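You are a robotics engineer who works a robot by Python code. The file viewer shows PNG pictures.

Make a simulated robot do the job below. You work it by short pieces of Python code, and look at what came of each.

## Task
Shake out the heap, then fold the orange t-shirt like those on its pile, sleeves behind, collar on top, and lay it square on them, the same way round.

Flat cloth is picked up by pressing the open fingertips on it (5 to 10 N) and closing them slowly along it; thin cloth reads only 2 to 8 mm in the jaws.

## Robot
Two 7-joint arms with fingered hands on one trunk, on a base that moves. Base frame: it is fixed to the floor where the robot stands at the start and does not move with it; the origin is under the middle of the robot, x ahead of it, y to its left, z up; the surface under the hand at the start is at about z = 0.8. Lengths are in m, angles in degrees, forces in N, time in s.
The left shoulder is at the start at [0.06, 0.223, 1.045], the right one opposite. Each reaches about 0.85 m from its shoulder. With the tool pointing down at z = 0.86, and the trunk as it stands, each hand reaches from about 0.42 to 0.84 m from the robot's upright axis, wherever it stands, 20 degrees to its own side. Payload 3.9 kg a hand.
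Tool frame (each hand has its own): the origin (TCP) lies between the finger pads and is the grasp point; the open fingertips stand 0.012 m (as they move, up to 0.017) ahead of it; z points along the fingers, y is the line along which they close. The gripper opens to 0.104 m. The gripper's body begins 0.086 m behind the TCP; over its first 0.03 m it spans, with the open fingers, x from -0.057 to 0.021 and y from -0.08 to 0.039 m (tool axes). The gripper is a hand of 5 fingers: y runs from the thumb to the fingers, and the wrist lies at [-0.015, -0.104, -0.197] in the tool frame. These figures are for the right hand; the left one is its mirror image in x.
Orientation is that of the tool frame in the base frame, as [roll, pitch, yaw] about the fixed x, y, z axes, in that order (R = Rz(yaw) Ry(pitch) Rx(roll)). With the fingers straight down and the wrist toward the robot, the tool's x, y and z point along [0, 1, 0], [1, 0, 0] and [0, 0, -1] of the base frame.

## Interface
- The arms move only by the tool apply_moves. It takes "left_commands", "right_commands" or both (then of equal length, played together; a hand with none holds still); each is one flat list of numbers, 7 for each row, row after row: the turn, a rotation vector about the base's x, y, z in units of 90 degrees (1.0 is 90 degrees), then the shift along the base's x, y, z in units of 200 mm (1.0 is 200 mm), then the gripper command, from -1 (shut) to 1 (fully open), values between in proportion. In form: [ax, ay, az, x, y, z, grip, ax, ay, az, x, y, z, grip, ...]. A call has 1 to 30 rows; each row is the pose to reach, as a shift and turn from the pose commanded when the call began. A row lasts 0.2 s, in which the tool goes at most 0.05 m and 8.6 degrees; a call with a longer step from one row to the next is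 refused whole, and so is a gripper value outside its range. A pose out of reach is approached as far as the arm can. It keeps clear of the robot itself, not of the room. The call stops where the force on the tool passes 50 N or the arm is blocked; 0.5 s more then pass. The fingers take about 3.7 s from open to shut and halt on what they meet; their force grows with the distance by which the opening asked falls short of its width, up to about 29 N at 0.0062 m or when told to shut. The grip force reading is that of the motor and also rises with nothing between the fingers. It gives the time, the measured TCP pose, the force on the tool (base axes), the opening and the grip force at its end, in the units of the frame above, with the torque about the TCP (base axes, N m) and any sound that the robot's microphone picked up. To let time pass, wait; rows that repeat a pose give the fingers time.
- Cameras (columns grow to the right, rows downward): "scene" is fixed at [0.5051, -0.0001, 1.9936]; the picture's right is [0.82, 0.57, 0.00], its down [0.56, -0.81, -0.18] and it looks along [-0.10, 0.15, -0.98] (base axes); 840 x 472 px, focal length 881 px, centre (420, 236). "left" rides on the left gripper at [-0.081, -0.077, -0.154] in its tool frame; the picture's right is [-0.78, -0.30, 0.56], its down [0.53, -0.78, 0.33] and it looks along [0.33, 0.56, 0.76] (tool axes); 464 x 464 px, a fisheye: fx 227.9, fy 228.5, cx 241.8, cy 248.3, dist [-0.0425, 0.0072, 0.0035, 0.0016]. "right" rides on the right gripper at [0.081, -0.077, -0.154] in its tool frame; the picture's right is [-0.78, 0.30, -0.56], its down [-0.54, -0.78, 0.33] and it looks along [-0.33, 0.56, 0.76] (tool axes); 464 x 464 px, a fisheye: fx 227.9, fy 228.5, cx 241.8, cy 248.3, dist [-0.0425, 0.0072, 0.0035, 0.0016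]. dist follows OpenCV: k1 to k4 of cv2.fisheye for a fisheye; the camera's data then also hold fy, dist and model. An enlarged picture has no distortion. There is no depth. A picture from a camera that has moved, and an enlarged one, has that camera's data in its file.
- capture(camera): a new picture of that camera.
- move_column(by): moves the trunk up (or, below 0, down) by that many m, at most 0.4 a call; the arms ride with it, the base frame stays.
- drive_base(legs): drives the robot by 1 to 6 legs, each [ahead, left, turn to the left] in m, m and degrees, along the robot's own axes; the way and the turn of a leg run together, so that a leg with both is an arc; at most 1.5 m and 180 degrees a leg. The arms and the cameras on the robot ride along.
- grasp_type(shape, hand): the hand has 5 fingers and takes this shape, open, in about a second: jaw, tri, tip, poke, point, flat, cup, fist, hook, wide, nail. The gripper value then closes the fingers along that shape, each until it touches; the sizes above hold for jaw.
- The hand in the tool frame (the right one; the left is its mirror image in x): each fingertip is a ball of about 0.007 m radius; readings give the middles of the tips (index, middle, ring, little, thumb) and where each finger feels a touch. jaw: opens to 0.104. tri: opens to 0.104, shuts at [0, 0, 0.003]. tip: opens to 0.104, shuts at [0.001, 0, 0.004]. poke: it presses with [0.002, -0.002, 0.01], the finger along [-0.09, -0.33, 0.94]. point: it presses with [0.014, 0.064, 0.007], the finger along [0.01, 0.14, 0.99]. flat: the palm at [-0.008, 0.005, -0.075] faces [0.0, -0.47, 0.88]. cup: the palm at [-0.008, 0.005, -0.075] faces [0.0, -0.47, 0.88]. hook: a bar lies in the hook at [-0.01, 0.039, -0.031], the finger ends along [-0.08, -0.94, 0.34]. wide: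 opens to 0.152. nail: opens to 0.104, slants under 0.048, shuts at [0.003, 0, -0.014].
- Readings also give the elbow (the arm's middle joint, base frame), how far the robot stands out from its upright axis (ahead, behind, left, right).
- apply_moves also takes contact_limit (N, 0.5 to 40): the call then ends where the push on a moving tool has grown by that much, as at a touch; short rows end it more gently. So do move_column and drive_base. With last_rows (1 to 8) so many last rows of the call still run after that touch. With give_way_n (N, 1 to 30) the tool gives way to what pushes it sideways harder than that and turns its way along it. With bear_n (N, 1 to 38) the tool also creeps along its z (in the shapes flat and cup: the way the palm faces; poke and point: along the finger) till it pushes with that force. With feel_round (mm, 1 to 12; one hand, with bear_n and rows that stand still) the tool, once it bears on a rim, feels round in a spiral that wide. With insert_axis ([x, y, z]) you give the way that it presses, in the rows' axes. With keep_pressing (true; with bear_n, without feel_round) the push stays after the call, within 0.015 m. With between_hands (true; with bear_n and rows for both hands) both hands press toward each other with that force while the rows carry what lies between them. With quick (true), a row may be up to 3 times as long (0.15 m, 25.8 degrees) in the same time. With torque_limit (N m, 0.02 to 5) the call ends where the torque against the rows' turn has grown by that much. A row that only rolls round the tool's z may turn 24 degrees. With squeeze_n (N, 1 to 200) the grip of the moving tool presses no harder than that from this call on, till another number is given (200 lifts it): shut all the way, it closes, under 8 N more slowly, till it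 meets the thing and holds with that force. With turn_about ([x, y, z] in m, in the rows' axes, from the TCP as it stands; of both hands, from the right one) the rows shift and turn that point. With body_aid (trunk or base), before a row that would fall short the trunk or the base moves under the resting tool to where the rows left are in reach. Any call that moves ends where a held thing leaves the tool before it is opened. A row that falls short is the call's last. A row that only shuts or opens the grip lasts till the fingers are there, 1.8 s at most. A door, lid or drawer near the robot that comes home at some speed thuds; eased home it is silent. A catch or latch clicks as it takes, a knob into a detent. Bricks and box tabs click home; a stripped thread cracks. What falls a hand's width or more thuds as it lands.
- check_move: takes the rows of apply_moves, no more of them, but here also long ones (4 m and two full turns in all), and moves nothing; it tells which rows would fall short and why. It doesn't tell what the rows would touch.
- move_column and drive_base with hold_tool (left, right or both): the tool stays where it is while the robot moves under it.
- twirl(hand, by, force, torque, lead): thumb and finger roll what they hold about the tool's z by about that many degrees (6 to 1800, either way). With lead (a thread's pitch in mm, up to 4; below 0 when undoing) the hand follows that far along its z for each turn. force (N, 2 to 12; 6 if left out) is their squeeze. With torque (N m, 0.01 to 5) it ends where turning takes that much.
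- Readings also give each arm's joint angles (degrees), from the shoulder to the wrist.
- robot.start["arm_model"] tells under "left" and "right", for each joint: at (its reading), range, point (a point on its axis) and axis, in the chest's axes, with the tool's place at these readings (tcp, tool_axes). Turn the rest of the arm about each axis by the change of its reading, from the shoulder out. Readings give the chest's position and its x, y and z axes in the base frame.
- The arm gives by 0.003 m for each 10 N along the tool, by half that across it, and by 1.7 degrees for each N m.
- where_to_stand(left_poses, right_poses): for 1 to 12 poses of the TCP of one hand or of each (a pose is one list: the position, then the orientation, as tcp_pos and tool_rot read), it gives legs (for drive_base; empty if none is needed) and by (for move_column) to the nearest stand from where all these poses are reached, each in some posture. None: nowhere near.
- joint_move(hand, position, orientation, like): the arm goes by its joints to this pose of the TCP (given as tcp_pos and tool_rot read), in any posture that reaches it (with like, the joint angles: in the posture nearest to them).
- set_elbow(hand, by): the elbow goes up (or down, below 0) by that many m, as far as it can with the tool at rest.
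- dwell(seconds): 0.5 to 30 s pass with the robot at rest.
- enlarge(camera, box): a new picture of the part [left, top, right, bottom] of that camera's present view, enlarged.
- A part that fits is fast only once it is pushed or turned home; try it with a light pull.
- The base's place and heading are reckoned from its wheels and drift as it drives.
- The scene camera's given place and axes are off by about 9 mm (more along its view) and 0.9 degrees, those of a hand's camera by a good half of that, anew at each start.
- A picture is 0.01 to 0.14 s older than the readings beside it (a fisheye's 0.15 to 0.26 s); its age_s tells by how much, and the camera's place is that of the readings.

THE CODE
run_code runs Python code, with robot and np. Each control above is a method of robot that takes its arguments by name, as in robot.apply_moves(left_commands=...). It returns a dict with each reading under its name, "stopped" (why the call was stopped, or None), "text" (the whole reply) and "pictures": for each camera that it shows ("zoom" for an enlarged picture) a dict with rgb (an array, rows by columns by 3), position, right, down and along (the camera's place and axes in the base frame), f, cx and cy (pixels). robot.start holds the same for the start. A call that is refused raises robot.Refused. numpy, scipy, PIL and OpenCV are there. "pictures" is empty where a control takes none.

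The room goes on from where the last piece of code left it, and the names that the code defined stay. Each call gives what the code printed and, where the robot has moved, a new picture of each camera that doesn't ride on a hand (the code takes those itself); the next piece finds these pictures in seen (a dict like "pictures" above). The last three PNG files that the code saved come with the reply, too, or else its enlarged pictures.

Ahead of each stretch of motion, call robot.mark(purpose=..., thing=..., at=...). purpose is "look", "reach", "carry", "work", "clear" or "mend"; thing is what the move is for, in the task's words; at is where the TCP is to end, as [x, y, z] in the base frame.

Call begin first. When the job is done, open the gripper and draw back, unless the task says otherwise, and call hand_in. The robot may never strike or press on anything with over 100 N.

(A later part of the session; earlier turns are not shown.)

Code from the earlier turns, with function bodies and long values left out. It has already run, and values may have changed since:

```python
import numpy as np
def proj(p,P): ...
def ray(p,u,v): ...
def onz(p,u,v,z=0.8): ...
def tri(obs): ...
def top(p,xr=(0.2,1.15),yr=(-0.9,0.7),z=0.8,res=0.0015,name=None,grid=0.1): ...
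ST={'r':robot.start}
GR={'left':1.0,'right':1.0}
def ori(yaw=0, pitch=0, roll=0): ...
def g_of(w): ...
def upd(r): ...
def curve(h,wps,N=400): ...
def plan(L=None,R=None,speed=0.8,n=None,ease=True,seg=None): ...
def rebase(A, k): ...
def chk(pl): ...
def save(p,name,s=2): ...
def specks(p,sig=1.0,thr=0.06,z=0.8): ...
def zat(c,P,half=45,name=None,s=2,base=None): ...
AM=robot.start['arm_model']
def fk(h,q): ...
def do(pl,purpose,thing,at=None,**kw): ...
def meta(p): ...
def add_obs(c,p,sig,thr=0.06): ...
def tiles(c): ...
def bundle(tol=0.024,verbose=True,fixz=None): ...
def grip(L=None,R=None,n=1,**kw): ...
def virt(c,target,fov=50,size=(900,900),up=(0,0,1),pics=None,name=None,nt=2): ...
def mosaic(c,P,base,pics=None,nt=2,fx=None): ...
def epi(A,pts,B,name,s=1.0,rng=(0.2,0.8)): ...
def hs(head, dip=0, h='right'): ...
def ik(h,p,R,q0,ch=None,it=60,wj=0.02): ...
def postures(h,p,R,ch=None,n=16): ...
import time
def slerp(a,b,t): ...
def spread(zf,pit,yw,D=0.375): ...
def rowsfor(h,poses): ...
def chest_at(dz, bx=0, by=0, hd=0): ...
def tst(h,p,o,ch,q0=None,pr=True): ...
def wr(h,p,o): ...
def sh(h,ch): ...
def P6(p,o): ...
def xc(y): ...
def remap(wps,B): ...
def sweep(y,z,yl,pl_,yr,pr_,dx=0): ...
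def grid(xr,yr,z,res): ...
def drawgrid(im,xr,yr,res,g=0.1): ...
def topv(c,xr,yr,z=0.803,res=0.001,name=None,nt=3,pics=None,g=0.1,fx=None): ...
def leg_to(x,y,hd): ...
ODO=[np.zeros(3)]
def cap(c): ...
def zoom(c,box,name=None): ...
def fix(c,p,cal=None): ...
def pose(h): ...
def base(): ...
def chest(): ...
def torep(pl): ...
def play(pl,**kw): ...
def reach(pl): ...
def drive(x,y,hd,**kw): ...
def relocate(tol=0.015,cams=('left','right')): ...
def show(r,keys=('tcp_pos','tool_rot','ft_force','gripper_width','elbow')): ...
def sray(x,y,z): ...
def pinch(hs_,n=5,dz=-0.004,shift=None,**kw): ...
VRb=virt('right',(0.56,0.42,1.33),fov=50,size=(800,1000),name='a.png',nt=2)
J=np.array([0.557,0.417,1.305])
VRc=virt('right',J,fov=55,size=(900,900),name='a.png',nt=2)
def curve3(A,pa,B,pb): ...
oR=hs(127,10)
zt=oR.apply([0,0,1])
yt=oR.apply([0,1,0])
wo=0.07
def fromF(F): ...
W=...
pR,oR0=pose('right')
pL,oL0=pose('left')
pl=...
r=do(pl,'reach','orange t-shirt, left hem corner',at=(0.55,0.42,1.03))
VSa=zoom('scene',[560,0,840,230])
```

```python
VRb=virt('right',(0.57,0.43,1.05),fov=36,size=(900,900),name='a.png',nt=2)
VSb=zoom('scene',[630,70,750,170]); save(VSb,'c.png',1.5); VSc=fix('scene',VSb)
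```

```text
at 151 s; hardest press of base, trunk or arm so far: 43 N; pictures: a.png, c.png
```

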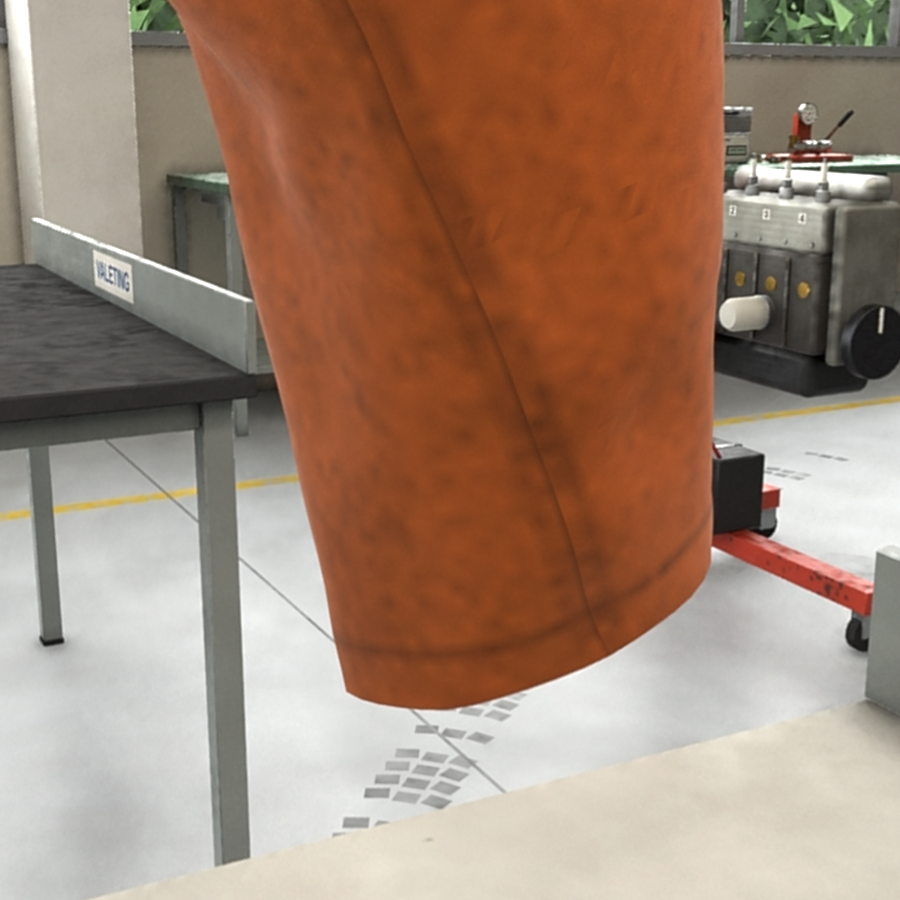

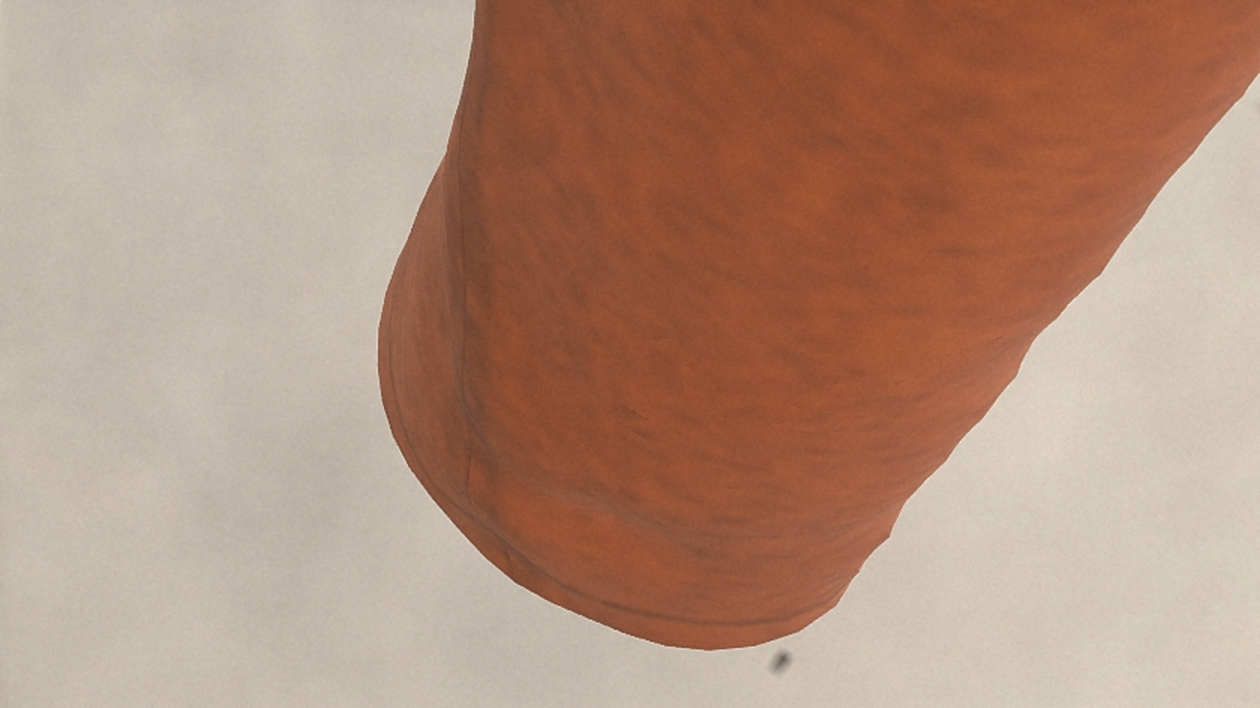

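```python
print('seam end',*tri([(VRb,611,655),(VSc,522/1.5,587/1.5)]))
sc=np.array([(400,255),(385,295),(378,345),(382,400),(395,450),(430,500),(480,550),(522,587),(590,620),(660,644),(710,650),(760,645),(800,632),(835,607),(860,570)])/1.5
HE=curve3(VRb,[(347,690),(380,703),(420,709),(480,704),(550,682),(611,655),(660,625),(695,595),(709,570)],VSc,sc)
print(VRb['position'])
```

```text
seam end [0.5957993  0.39700573 1.00340316] [0.0008803741252383416, 0.0008803741252384167]
[0.549 0.442 0.988] 0.002
[0.552 0.434 0.987] 0.0
[0.557 0.423 0.989] 0.0001
[0.566 0.41  0.993] 0.0
[0.58  0.402 0.998] 0.0
[0.594 0.396 1.004] 0.0001
[0.608 0.395 1.009] 0.0
[0.62  0.397 1.014] 0.0
[0.624 0.397 1.02 ] 0.0
[0.40530154 0.1543228  1.13293118]
at 151 s; hardest press of base, trunk or arm so far: 43 N; pictures: none, as the robot has not moved
```

```python
pR,oR0=pose('right')
pl=plan(L=[((0.51,0.40,1.60),ori(yaw=-5,pitch=58)),((0.55,0.49,1.49),ori(yaw=-5,pitch=52)),((0.60,0.60,1.37),ori(yaw=-5,pitch=45))],
        R=[((0.48,0.20,1.0),slerp(oR0,ori(yaw=58,pitch=35),0.4),g_of(0.08)),((0.47,0.18,0.96),slerp(oR0,ori(yaw=58,pitch=35),0.75),g_of(0.06)),((0.48,0.19,0.92),ori(yaw=58,pitch=35),g_of(0.05))],speed=0.7)
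r=do(pl,'work','orange t-shirt, set its hem corner on the table'); print(r['right_joint angles'])
time.sleep(1.5)
VRa=virt('right',(0.58,0.42,0.87),fov=55,size=(900,900),name='a.png',nt=2)
VSa=zoom('scene',[520,40,800,270]); save(VSa,'c.png',1.3)
```

```text
t 155.6 stopped: None ['hardest press of base, trunk or arm so far: 43 N']
  left tcp_pos=[0.5966, 0.5965, 1.37] tool_rot=[135.0, -0.4, 85.2] ft_force=[0.6, 0.4, -0.5] gripper_width=0.0 elbow=[0.213, 0.853, 1.324]
  right tcp_pos=[0.4765, 0.1885, 0.9202] tool_rot=[145.2, 0.0, 148.0] ft_force=[0.2, -0.3, 0.0] gripper_width=0.0502 elbow=[0.167, -0.122, 1.188]
[78.1, 58.1, -112.6, 93.3, 20.9, 24.1, 49.9]
at 157 s; hardest press of base, trunk or arm so far: 43 N; pictures: scene, a.png, c.png
```

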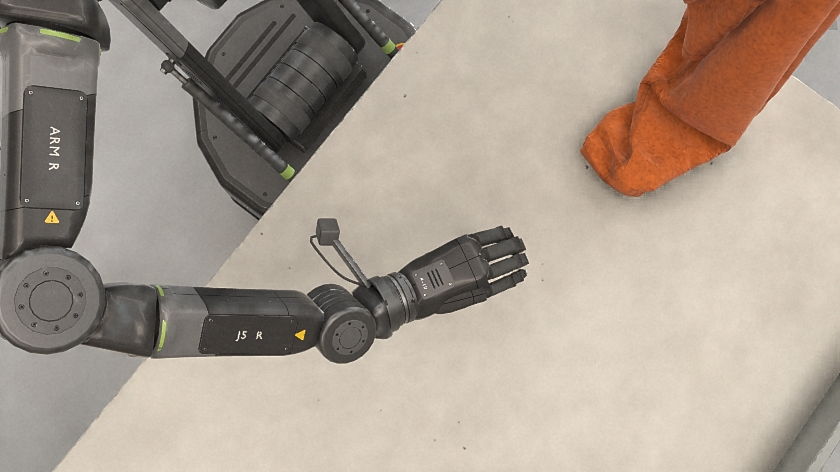

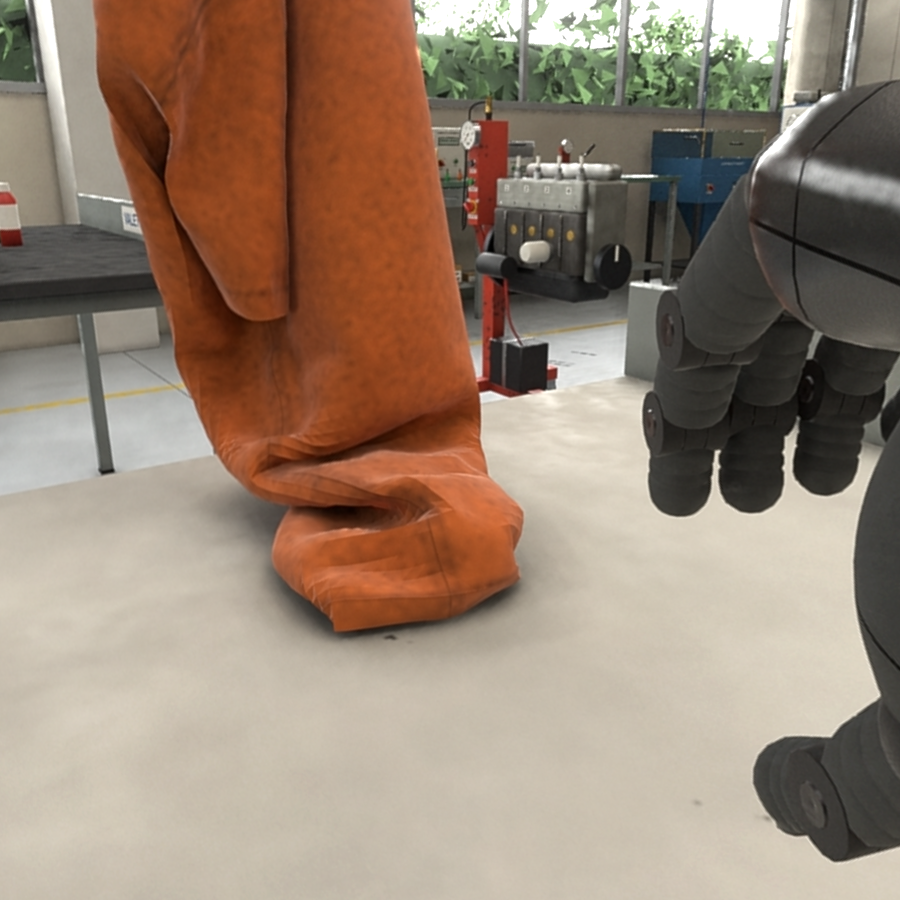

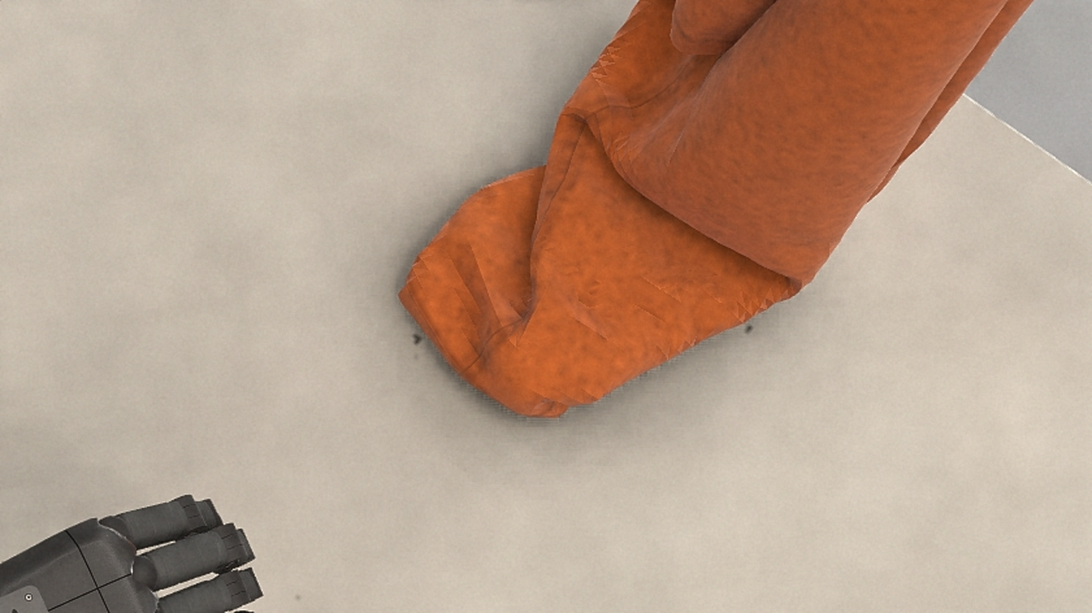

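```python
VRb=virt('right',(0.56,0.41,0.825),fov=20,size=(900,700),name='a.png',nt=1)
VSb=zoom('scene',[565,130,665,210]); save(VSb,'c.png',1.3); VSc=fix('scene',VSb)
```

```text
at 157 s; hardest press of base, trunk or arm so far: 43 N; pictures: a.png, c.png
```

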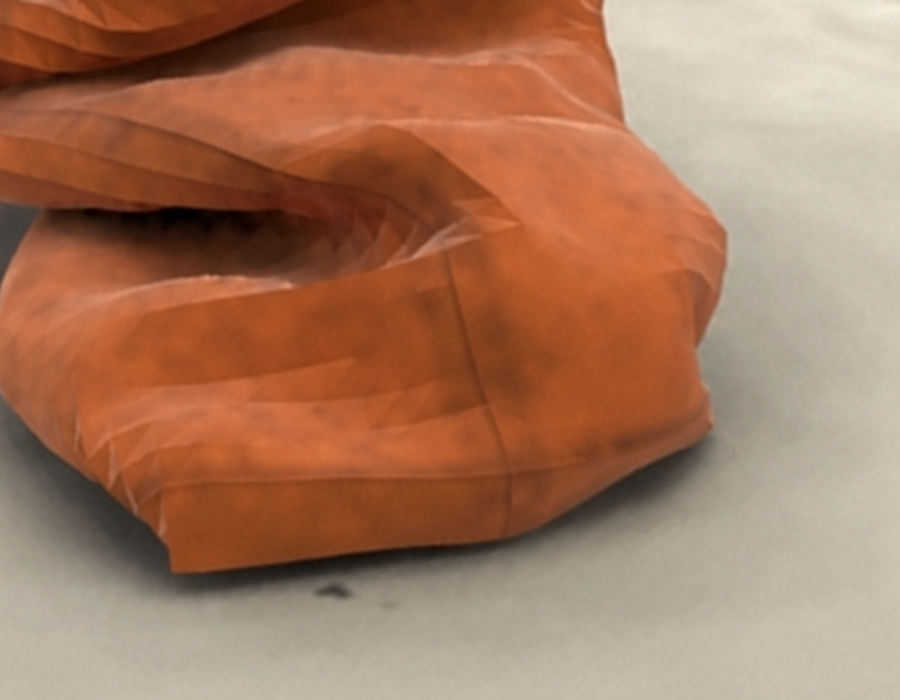

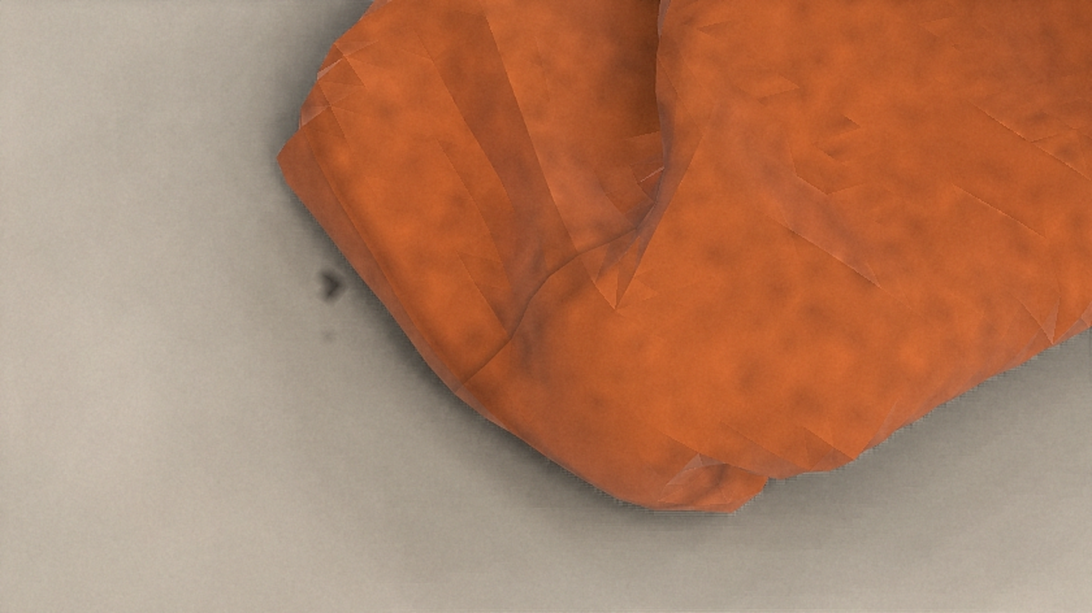

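```python
for nm,a,b in [('edge',(507,538),(455,393)),('hemline',(508,470),(463,383)),('kink',(488,403),(508,340)),('top',(452,285),(548,275)),('top2',(447,250),(578,253)),('left corner',(172,573),(277,158)),('right corner',(713,428),(735,513))]:
    print(nm,*tri([(VRb,*a),(VSc,b[0]/1.3,b[1]/1.3)]))
```

```text
edge [0.55375333 0.3864283  0.8028257 ] [5.5610135425092504e-05, 5.561013542510829e-05]
hemline [0.55313032 0.38487966 0.8158274 ] [0.00037816467224684224, 0.0003781646722466969]
kink [0.55541977 0.39342432 0.8234097 ] [0.00019041589251514627, 0.0001904158925151456]
top [0.55424724 0.40134626 0.84122206] [0.00020941958790421204, 0.00020941958790434293]
top2 [0.55652891 0.40617484 0.84497418] [4.589054940297378e-05, 4.589054940286126e-05]
left corner [0.50352692 0.40489682 0.80525214] [0.0001282318171586866, 0.00012823181715866707]
right corner [0.60713974 0.39660832 0.80162235] [0.0004032364450064323, 0.0004032364450065538]
at 157 s; hardest press of base, trunk or arm so far: 43 N; pictures: none, as the robot has not moved
```

```python
def press_pinch(hs_,bear=7,n=8,pre=3,shift=None):
    pl={}
    for h in hs_:
        A=np.zeros((pre+n+1,7)); A[:,6]=np.r_[[GR[h]]*pre,np.linspace(GR[h],-1,n+1)[1:],-1]
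        if shift is not None and h in shift: A[:,3:6]=np.r_[np.zeros(pre),np.linspace(0,1,n+1)[1:],1][:,None]*np.array(shift[h])/0.2
        pl[h]=A
    r=play(pl,bear_n=bear)
    for h in hs_: print(h,r[h+'_finger_force'],r.get(h+'_touch'),r[h+'_fingertips'])
    return r
G=np.array([0.554,0.406,0.817]); oR=ori(yaw=2,pitch=0)
pl=plan(R=[((0.535,0.34,0.90),ori(yaw=15,pitch=8),g_of(0.042)),((0.553,0.402,0.868),oR,g_of(0.042)),(G,oR,g_of(0.042))],speed=0.6)
r=do(pl,'reach','orange t-shirt, left hem corner',at=G); print(r.get('right_touch'),r['right_joint angles'])
V1=virt('right',G,fov=45,size=(800,800),name='a.png',nt=1)
```

```text
t 160.7 stopped: None ['hardest press of base, trunk or arm so far: 43 N']
  left tcp_pos=[0.5962, 0.5982, 1.3707] tool_rot=[135.0, -0.3, 85.1] ft_force=[0.1, 0.3, -0.6] gripper_width=0.0 elbow=[0.213, 0.853, 1.325]
  right tcp_pos=[0.5511, 0.4029, 0.8183] tool_rot=[-180.0, 0.1, 92.1] ft_force=[0.4, -0.2, 2.2] gripper_width=0.0422 elbow=[0.294, 0.133, 1.094]
None [65.1, 4.8, -92.3, 67.0, 31.4, -61.6, 73.8]
at 161 s; hardest press of base, trunk or arm so far: 43 N; pictures: scene, a.png
```

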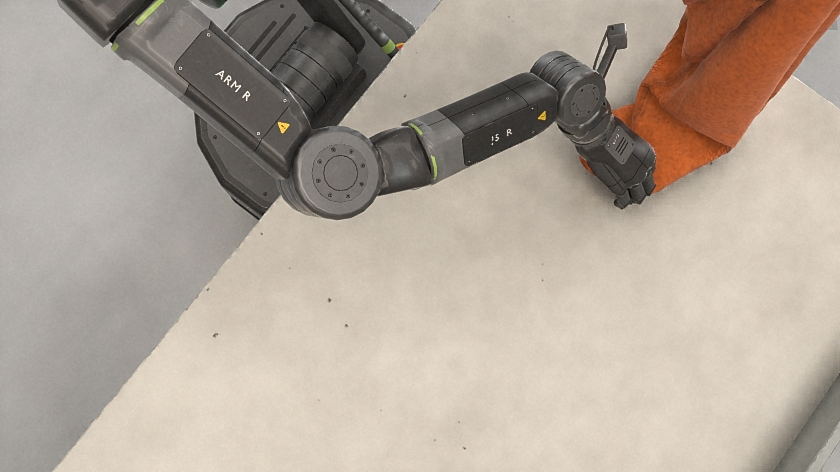

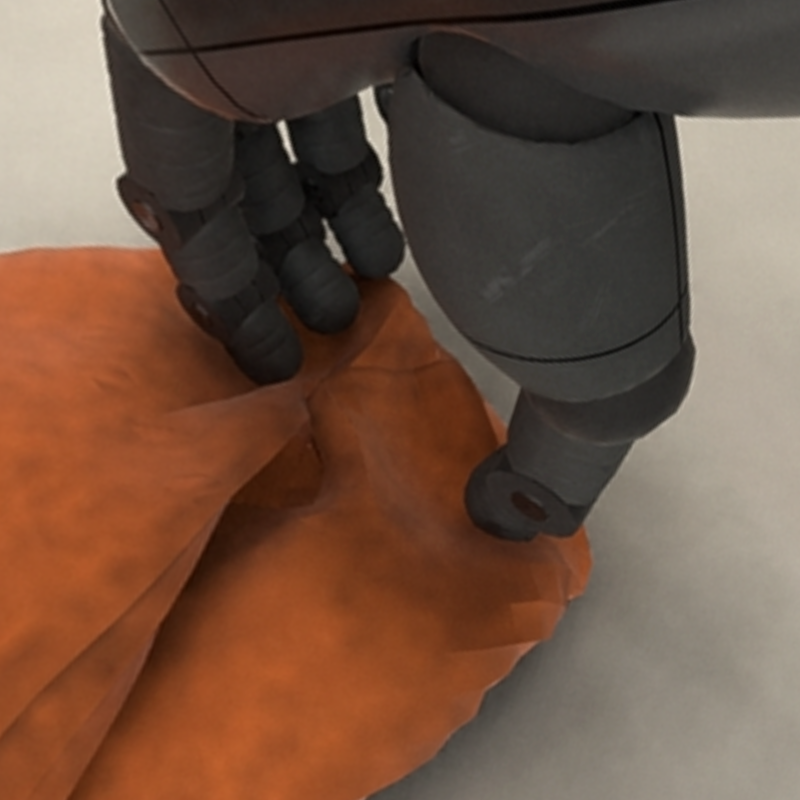

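```python
r=press_pinch(['right'],bear=6)
V1=virt('right',G,fov=45,size=(800,800),name='a.png',nt=1)
```

```text
t 165.7 stopped: None ['hardest press of base, trunk or arm so far: 43 N']
  left tcp_pos=[0.5965, 0.5981, 1.3705] tool_rot=[135.0, -0.3, 85.1] ft_force=[0.2, 0.3, -0.7] gripper_width=0.0 elbow=[0.213, 0.852, 1.324]
  right tcp_pos=[0.5517, 0.4036, 0.8157] tool_rot=[179.8, 0.0, 92.1] ft_force=[0.4, 1.2, 5.7] gripper_width=0.0087 elbow=[0.293, 0.134, 1.092]
right 29.0 None [[0.0077, 0.0103, 0.0043], [-0.0107, 0.0127, 0.0029], [-0.0269, 0.0082, 0.0006], [-0.0433, 0.0089, -0.0125], [0.0015, -0.003, 0.0002]]
at 166 s; hardest press of base, trunk or arm so far: 43 N; pictures: scene, a.png
```

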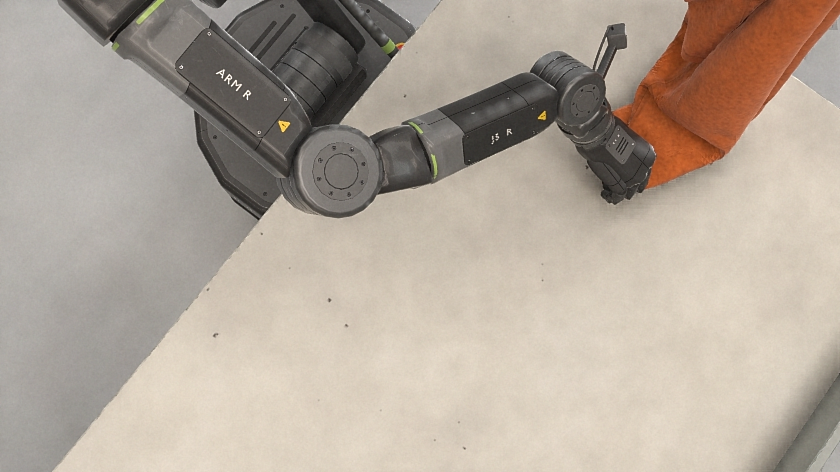

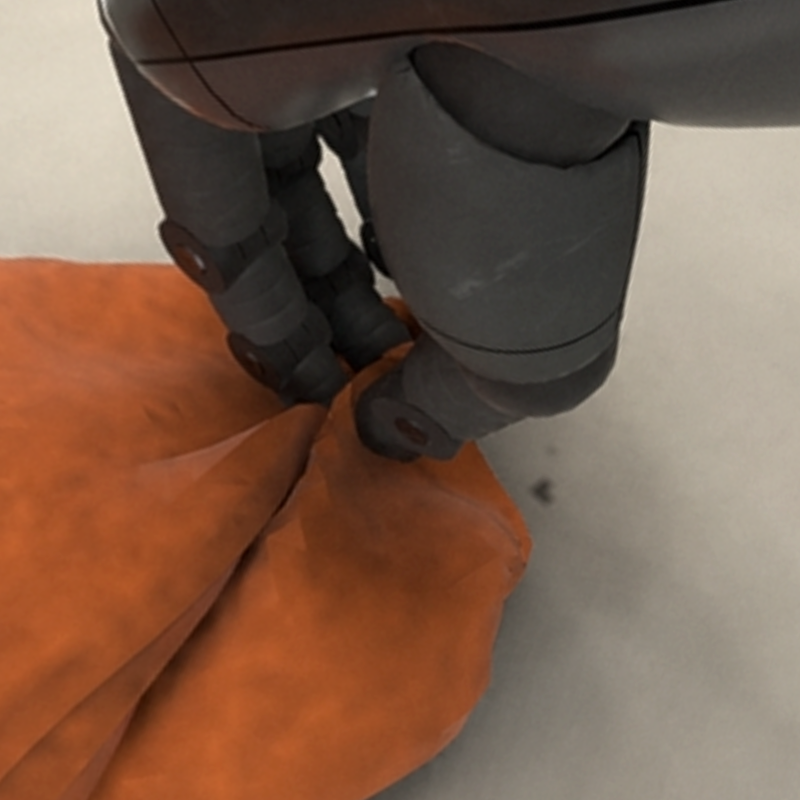

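```python
show(ST['r']); print(GR,ODO,base(),chest()[0])
save(cap('right'),'a.png'); save(cap('left'),'b.png'); save(cap('scene'),'c.png',1.2)
```

```text
t 165.7 stopped: None ['hardest press of base, trunk or arm so far: 43 N']
  left tcp_pos=[0.5965, 0.5981, 1.3705] tool_rot=[135.0, -0.3, 85.1] ft_force=[0.2, 0.3, -0.7] gripper_width=0.0 elbow=[0.213, 0.852, 1.324]
  right tcp_pos=[0.5517, 0.4036, 0.8157] tool_rot=[179.8, 0.0, 92.1] ft_force=[0.4, 1.2, 5.7] gripper_width=0.0087 elbow=[0.293, 0.134, 1.092]
{'left': -1.0, 'right': -1.0} [array([ 0.00272038,  0.00416936, -0.00074609])] (array([-0.00109663,  0.38347232,  0.        ]), np.float64(-3.042747769496312)) [-0.02559453  0.3862906   1.2354    ]
at 167 s; hardest press of base, trunk or arm so far: 43 N; pictures: a.png, b.png, c.png
```

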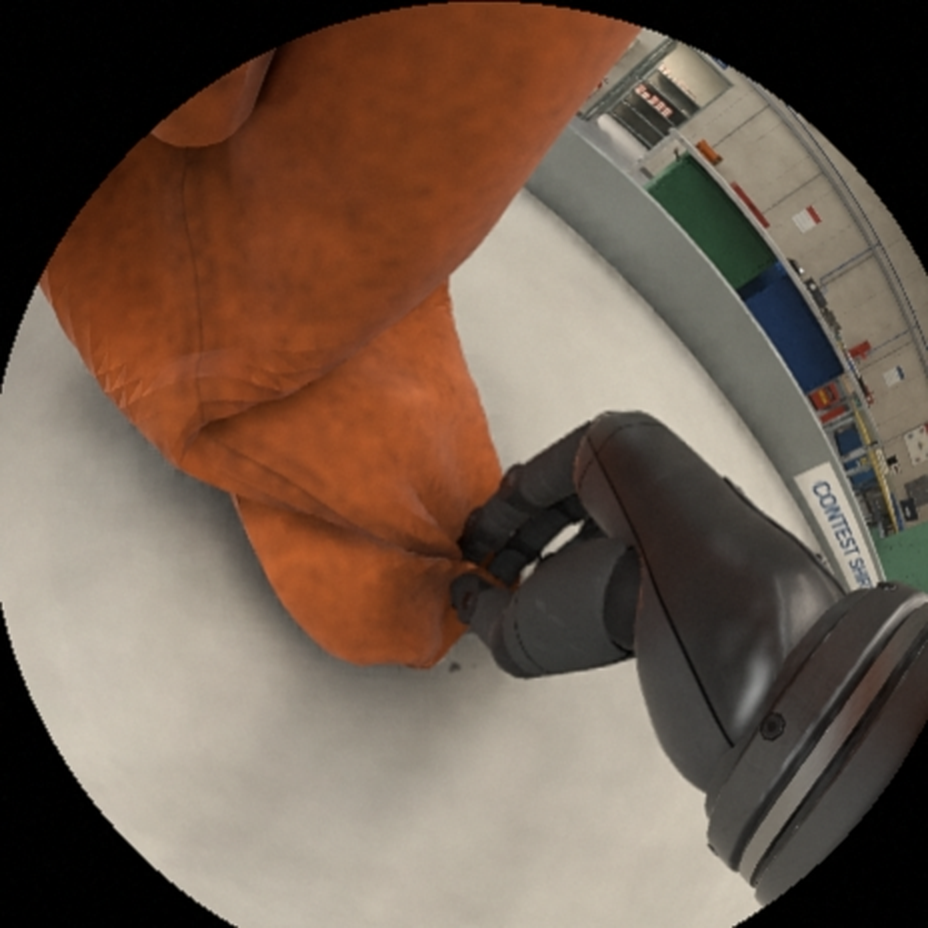

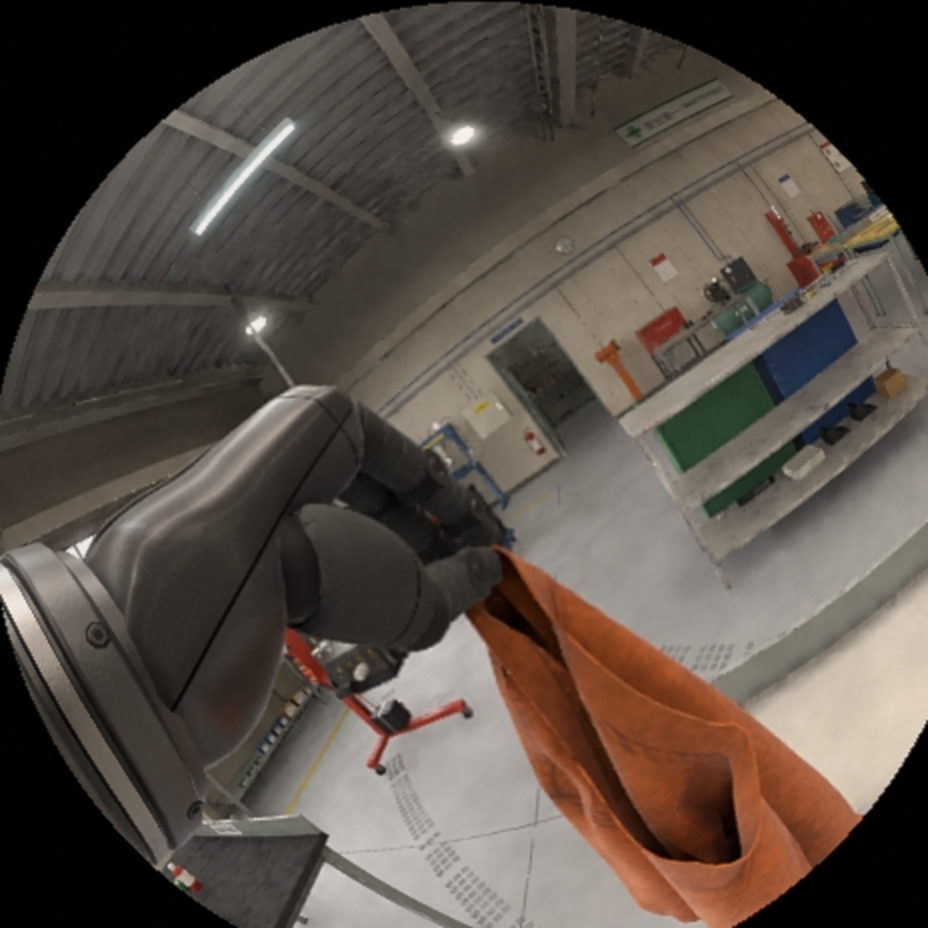

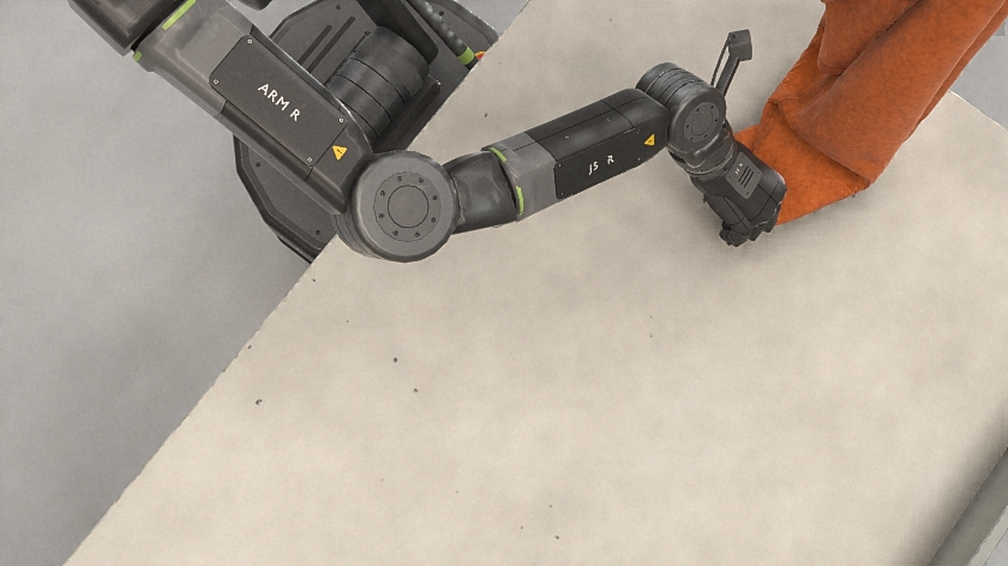

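```python
pR,oR0=pose('right'); pL,oL0=pose('left')
pl=plan(R=[(pR+[0.0,-0.02,0.08],ori(yaw=2,pitch=3)),((0.58,0.22,1.10),ori(yaw=8,pitch=18)),((0.61,0.12,1.35),ori(yaw=12,pitch=30))],
        L=[(pL+[0.003,0.01,0.0],oL0),((0.605,0.70,1.365),ori(yaw=-12,pitch=38)),((0.61,0.775,1.35),ori(yaw=-18,pitch=32))],speed=0.7)
dd=np.linalg.norm(pL+pl['left'][:,3:6]*.2-pR-pl['right'][:,3:6]*.2,axis=1); print(len(dd),dd.min(),dd.max())
r=do(pl,'work','orange t-shirt, spread between hem corner and collar',at=(0.61,0.12,1.35))
time.sleep(2)
VL=virt('left',(0.61,0.45,1.12),fov=100,size=(900,900),name='a.png',nt=2)
VR=virt('right',(0.61,0.40,1.12),fov=100,size=(900,900),name='b.png',nt=2)
```

```text
21 0.5016917663648627 0.655
t 172.2 stopped: None ['hardest press of base, trunk or arm so far: 43 N']
  left tcp_pos=[0.6065, 0.7705, 1.3496] tool_rot=[148.1, 0.1, 72.3] ft_force=[0.4, -0.4, -0.3] gripper_width=0.0 elbow=[0.171, 0.885, 1.303]
  right tcp_pos=[0.6076, 0.1147, 1.3474] tool_rot=[150.3, 0.3, 101.8] ft_force=[0.4, 0.3, -1.0] gripper_width=0.0015 elbow=[0.213, -0.083, 1.305]
at 174 s; hardest press of base, trunk or arm so far: 43 N; pictures: scene, a.png, b.png
```

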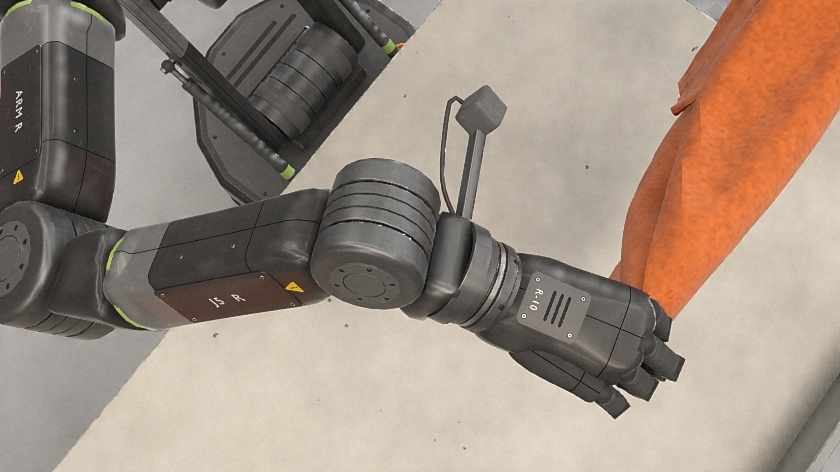

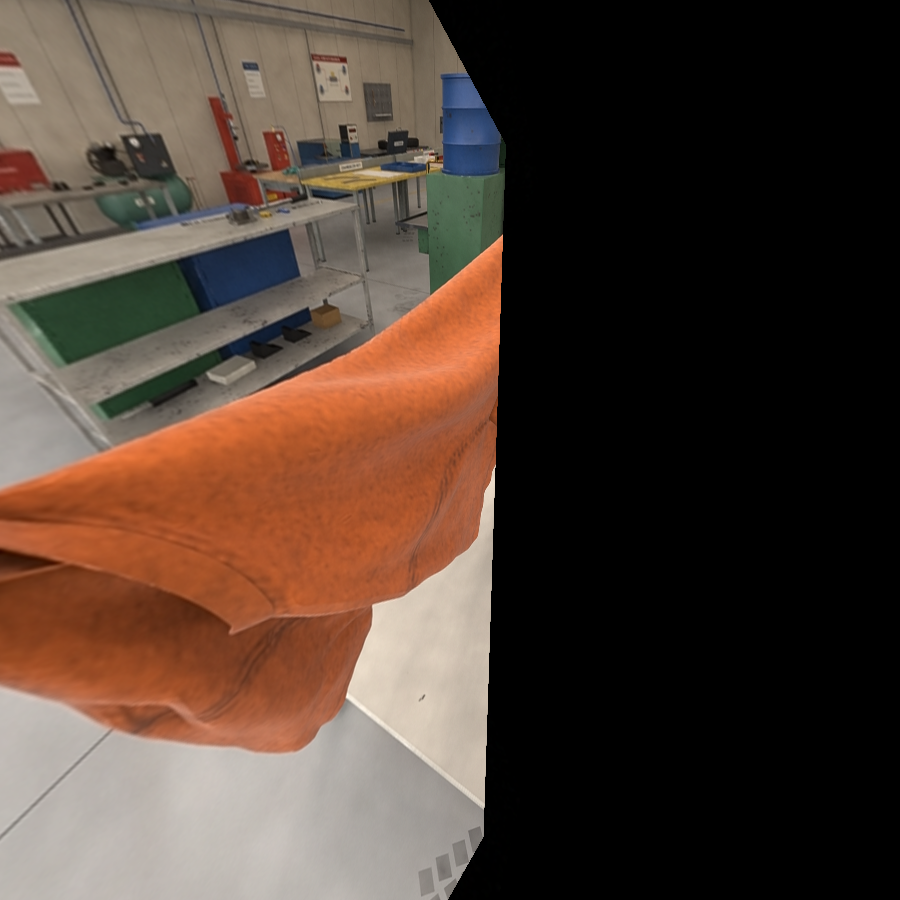

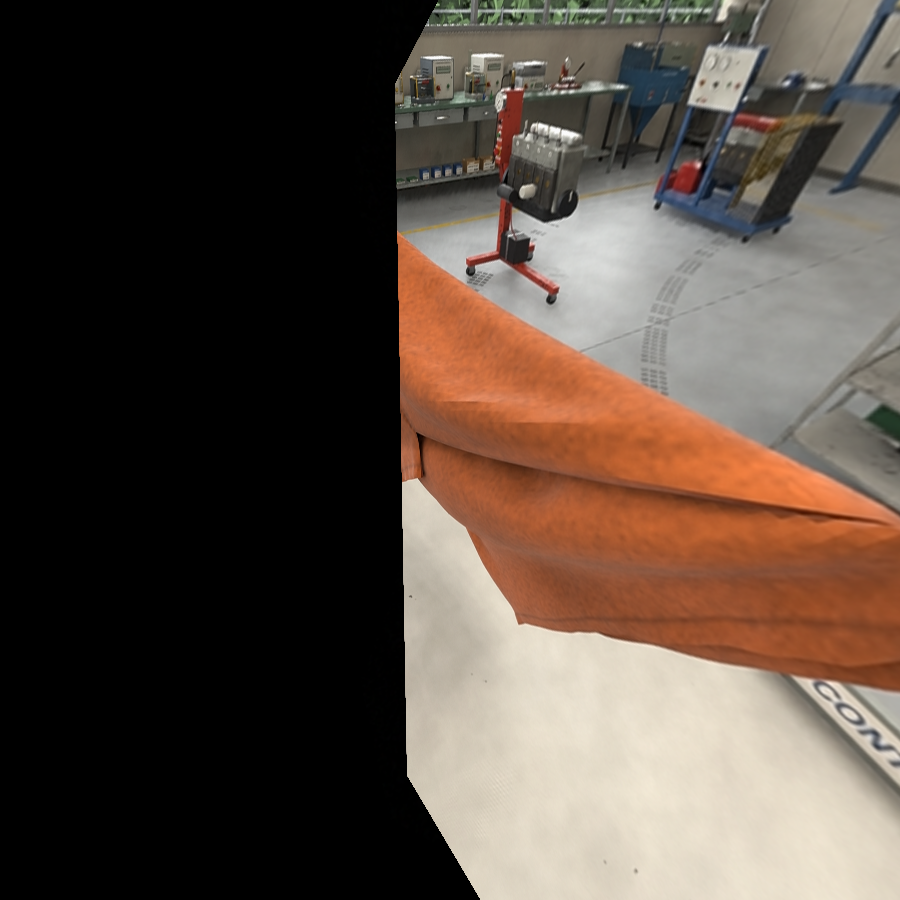

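```python
pl=plan(L=[((0.635,0.64,1.33),ori(yaw=-15,pitch=32)),((0.50,0.60,1.14),ori(yaw=-15,pitch=25)),((0.39,0.57,0.97),ori(yaw=-18,pitch=15)),((0.38,0.56,0.87),ori(yaw=-18,pitch=10))],
        R=[((0.64,0.115,1.33),ori(yaw=12,pitch=30)),((0.51,0.11,1.15),ori(yaw=18,pitch=28)),((0.39,0.10,1.01),ori(yaw=28,pitch=22)),((0.36,0.10,0.97),ori(yaw=32,pitch=20))],speed=0.7)
r=do(pl,'work','orange t-shirt, lay its other hem corner on the table',at=(0.36,0.10,0.97))
time.sleep(1)
topv('scene',(0.2,0.9),(0.0,0.75),name='a.png',res=0.0007)
VR=virt('right',(0.60,0.32,0.81),fov=60,size=(900,900),name='b.png',nt=2)
```

```text
t 180.3 stopped: None ['hardest press of base, trunk or arm so far: 43 N']
  left tcp_pos=[0.3774, 0.5551, 0.8702] tool_rot=[169.5, 0.1, 71.7] ft_force=[-0.1, -0.1, 0.3] gripper_width=0.0 elbow=[0.181, 0.88, 1.171]
  right tcp_pos=[0.3573, 0.0954, 0.9691] tool_rot=[159.9, -0.3, 122.2] ft_force=[0.3, -0.2, -0.2] gripper_width=0.0015 elbow=[-0.003, -0.173, 1.228]
at 181 s; hardest press of base, trunk or arm so far: 43 N; pictures: scene, a.png, b.png
```

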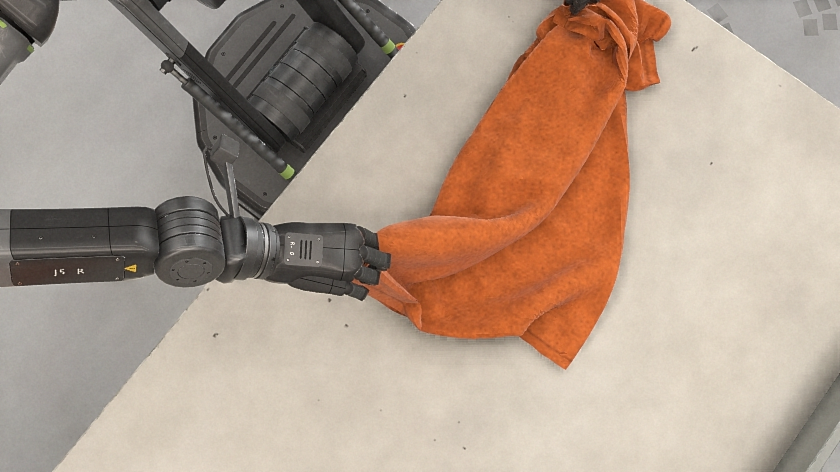

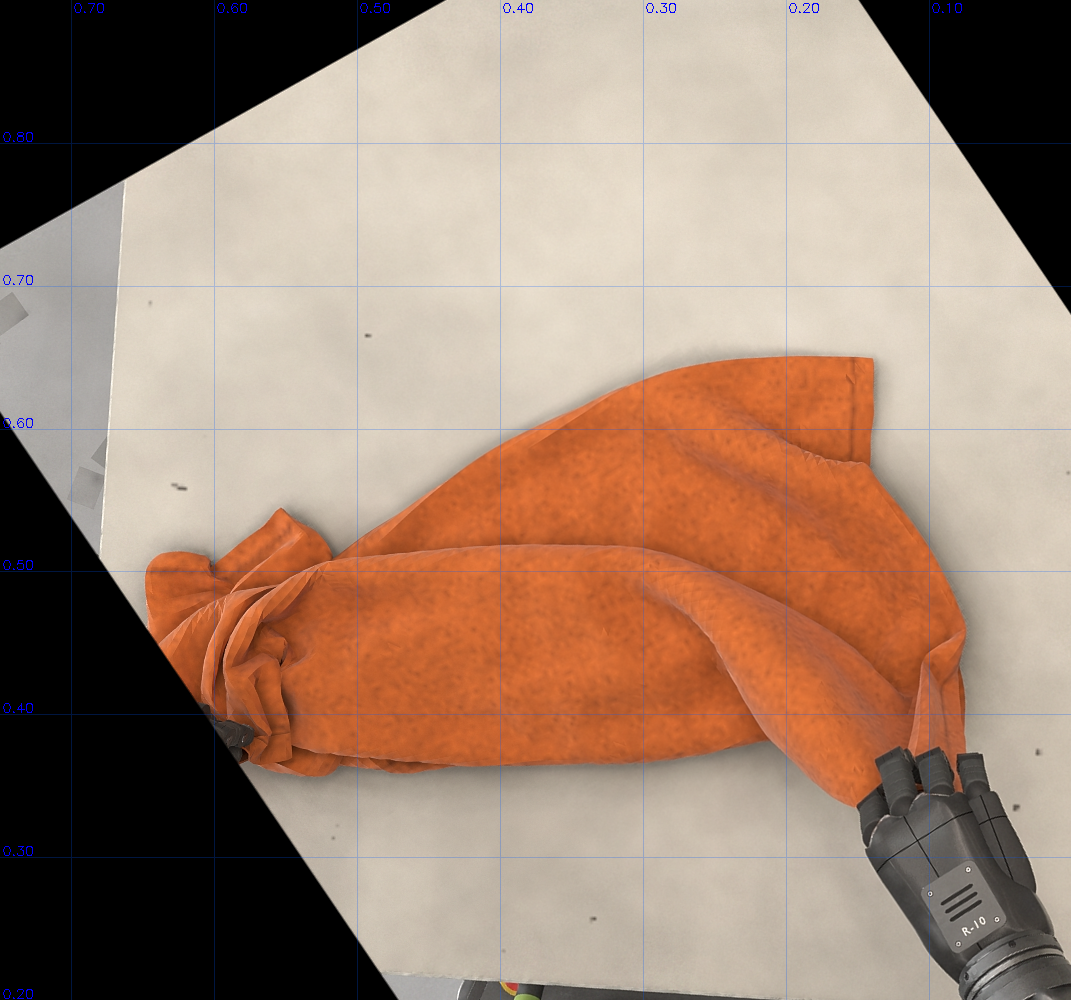

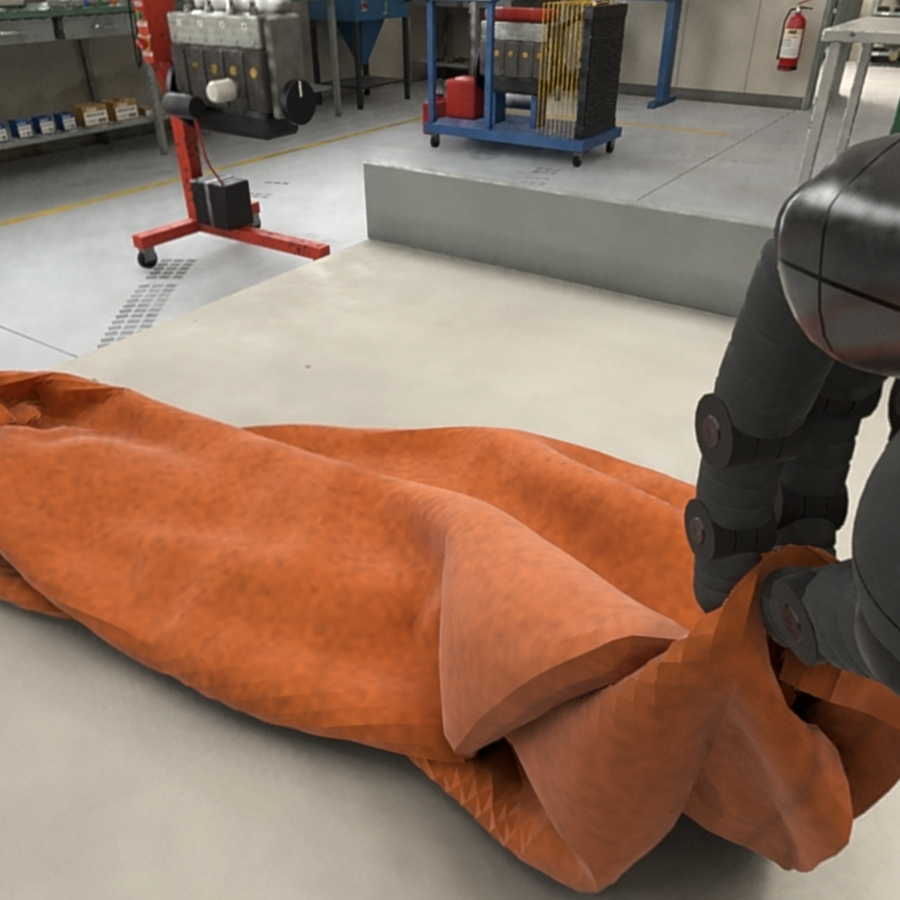

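```python
print(pose('left'),pose('right'),base())
s=cap('scene'); save(s,'s.png',1.5)
```

```text
(array([0.38053443, 0.55898763, 0.8702    ]), Rotation.from_matrix(array([[ 0.31470025,  0.93339675,  0.17243625],
                            [ 0.9491895 , -0.30912913, -0.05897856],
                            [-0.00174533,  0.18223525, -0.98325341]]))) (array([0.36009146, 0.09930276, 0.9691    ]), Rotation.from_matrix(array([[-0.5322375 ,  0.79598599,  0.28832195],
                            [ 0.8465789 ,  0.49830468,  0.18707382],
                            [ 0.00523596,  0.34365498, -0.93908138]]))) (array([-0.00109663,  0.38347232,  0.        ]), np.float64(-3.042747769496312))
at 181 s; hardest press of base, trunk or arm so far: 43 N; pictures: s.png
```

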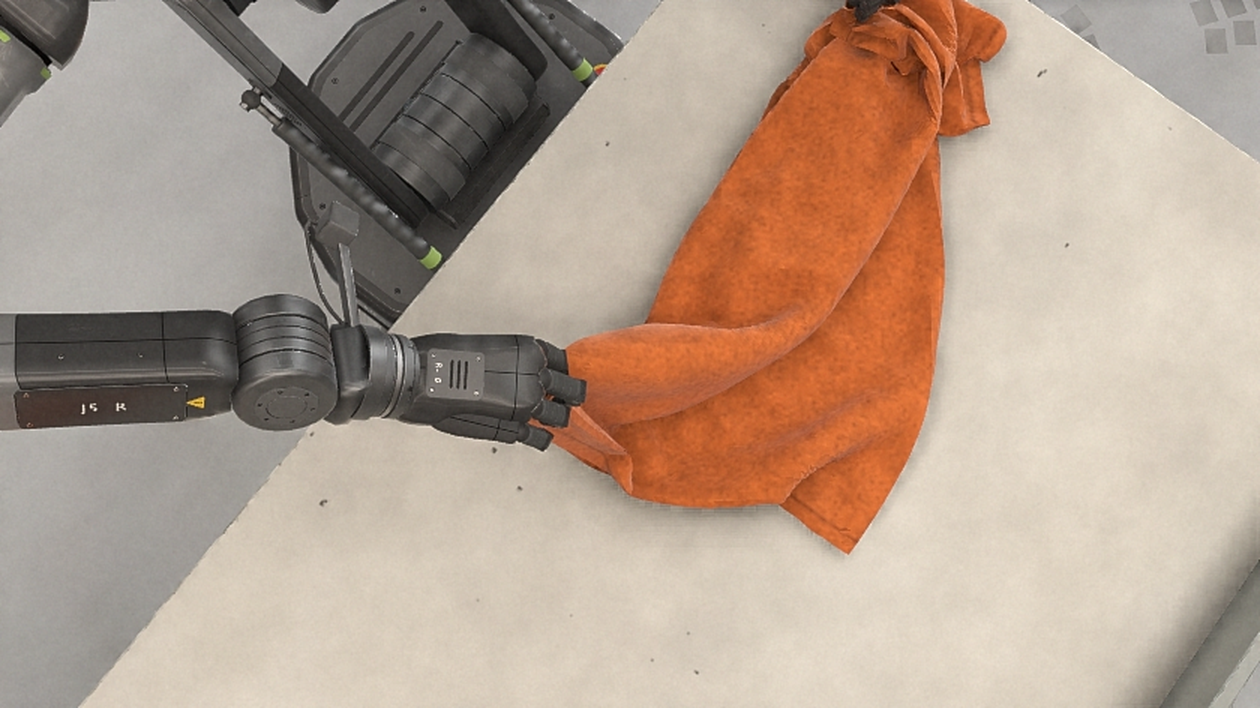

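```python
r=ST['r']
print({k:v for k,v in r.items() if k not in('text','pictures')})
print(AM['left']['range'],AM['right']['range'])
topv('scene',(0.45,0.75),(0.0,0.3),z=0.805,res=0.0004,name='h2.png',g=0.05)
```

```text
{'stopped': None, 'time_s': 180.3, 'left_tcp_pos': [0.3774, 0.5551, 0.8702], 'left_tool_rot': [169.5, 0.1, 71.7], 'left_ft_force': [-0.1, -0.1, 0.3], 'left_torque': [0.02, 0.0, -0.01], 'left_gripper_width': 0.0, 'left_finger_force': 29.3, 'left_shape': 'jaw', 'left_fingertips': [[-0.0059, 0.0122, 0.0057], [0.0114, 0.0003, 0.0006], [0.0275, 0.0, -0.0006], [0.0424, 0.003, -0.0113], [-0.0031, -0.0004, 0.0001]], 'left_joint angles': [69.0, 64.4, -111.1, 131.1, 1.4, -53.6, 88.1], 'left_elbow': [0.181, 0.88, 1.171], 'right_tcp_pos': [0.3573, 0.0954, 0.9691], 'right_tool_rot': [159.9, -0.3, 122.2], 'right_ft_force': [0.3, -0.2, -0.2], 'right_torque': [0.02, 0.01, 0.04], 'right_gripper_width': 0.0015, 'right_finger_force': 28.9, 'right_shape': 'jaw', 'right_fingertips': [[0.0072, 0.0094, 0.0044], [-0.0109, 0.0122, 0.005], [-0.0273, 0.0031, 0.0003], [-0.0436, 0.0051, -0.012], [-0.0033, 0.0019, -0.001]], 'right_joint angles': [60.9, 90.4, -86.9, 130.2, 46.4, -14.5, 29.6], 'right_elbow': [-0.003, -0.173, 1.228], "left joints allow a turn about the tool's z of": [50.0, -100.0], "right joints allow a turn about the tool's z of": [0.0, 0.0], 'trunk travel left (down, up)': [-0.349, 0.042], 'robot x, y, heading': [-0.0041, 0.3793, -3.0], 'stands out': [0.42, 0.34, 0.58, 0.62], 'chest position': [-0.0303, 0.38, 1.2357], 'chest axes': [[0.9986, -0.0523, -0.0073], [0.0523, 0.9986, 0.0004], [0.0073, -0.0008, 1.0]], 'hardest press of base, trunk or arm so far': '43 N'}
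[[-66.0, 170.0], [-23.0, 147.0], [-147.0, 147.0], [2.0, 144.0], [-164.0, 164.0], [-115.0, 115.0], [-172.0, 172.0]] [[-66.0, 170.0], [-23.0, 147.0], [-147.0, 147.0], [2.0, 144.0], [-164.0, 164.0], [-115.0, 115.0], [-172.0, 172.0]]
at 181 s; hardest press of base, trunk or arm so far: 43 N; pictures: h2.png
```

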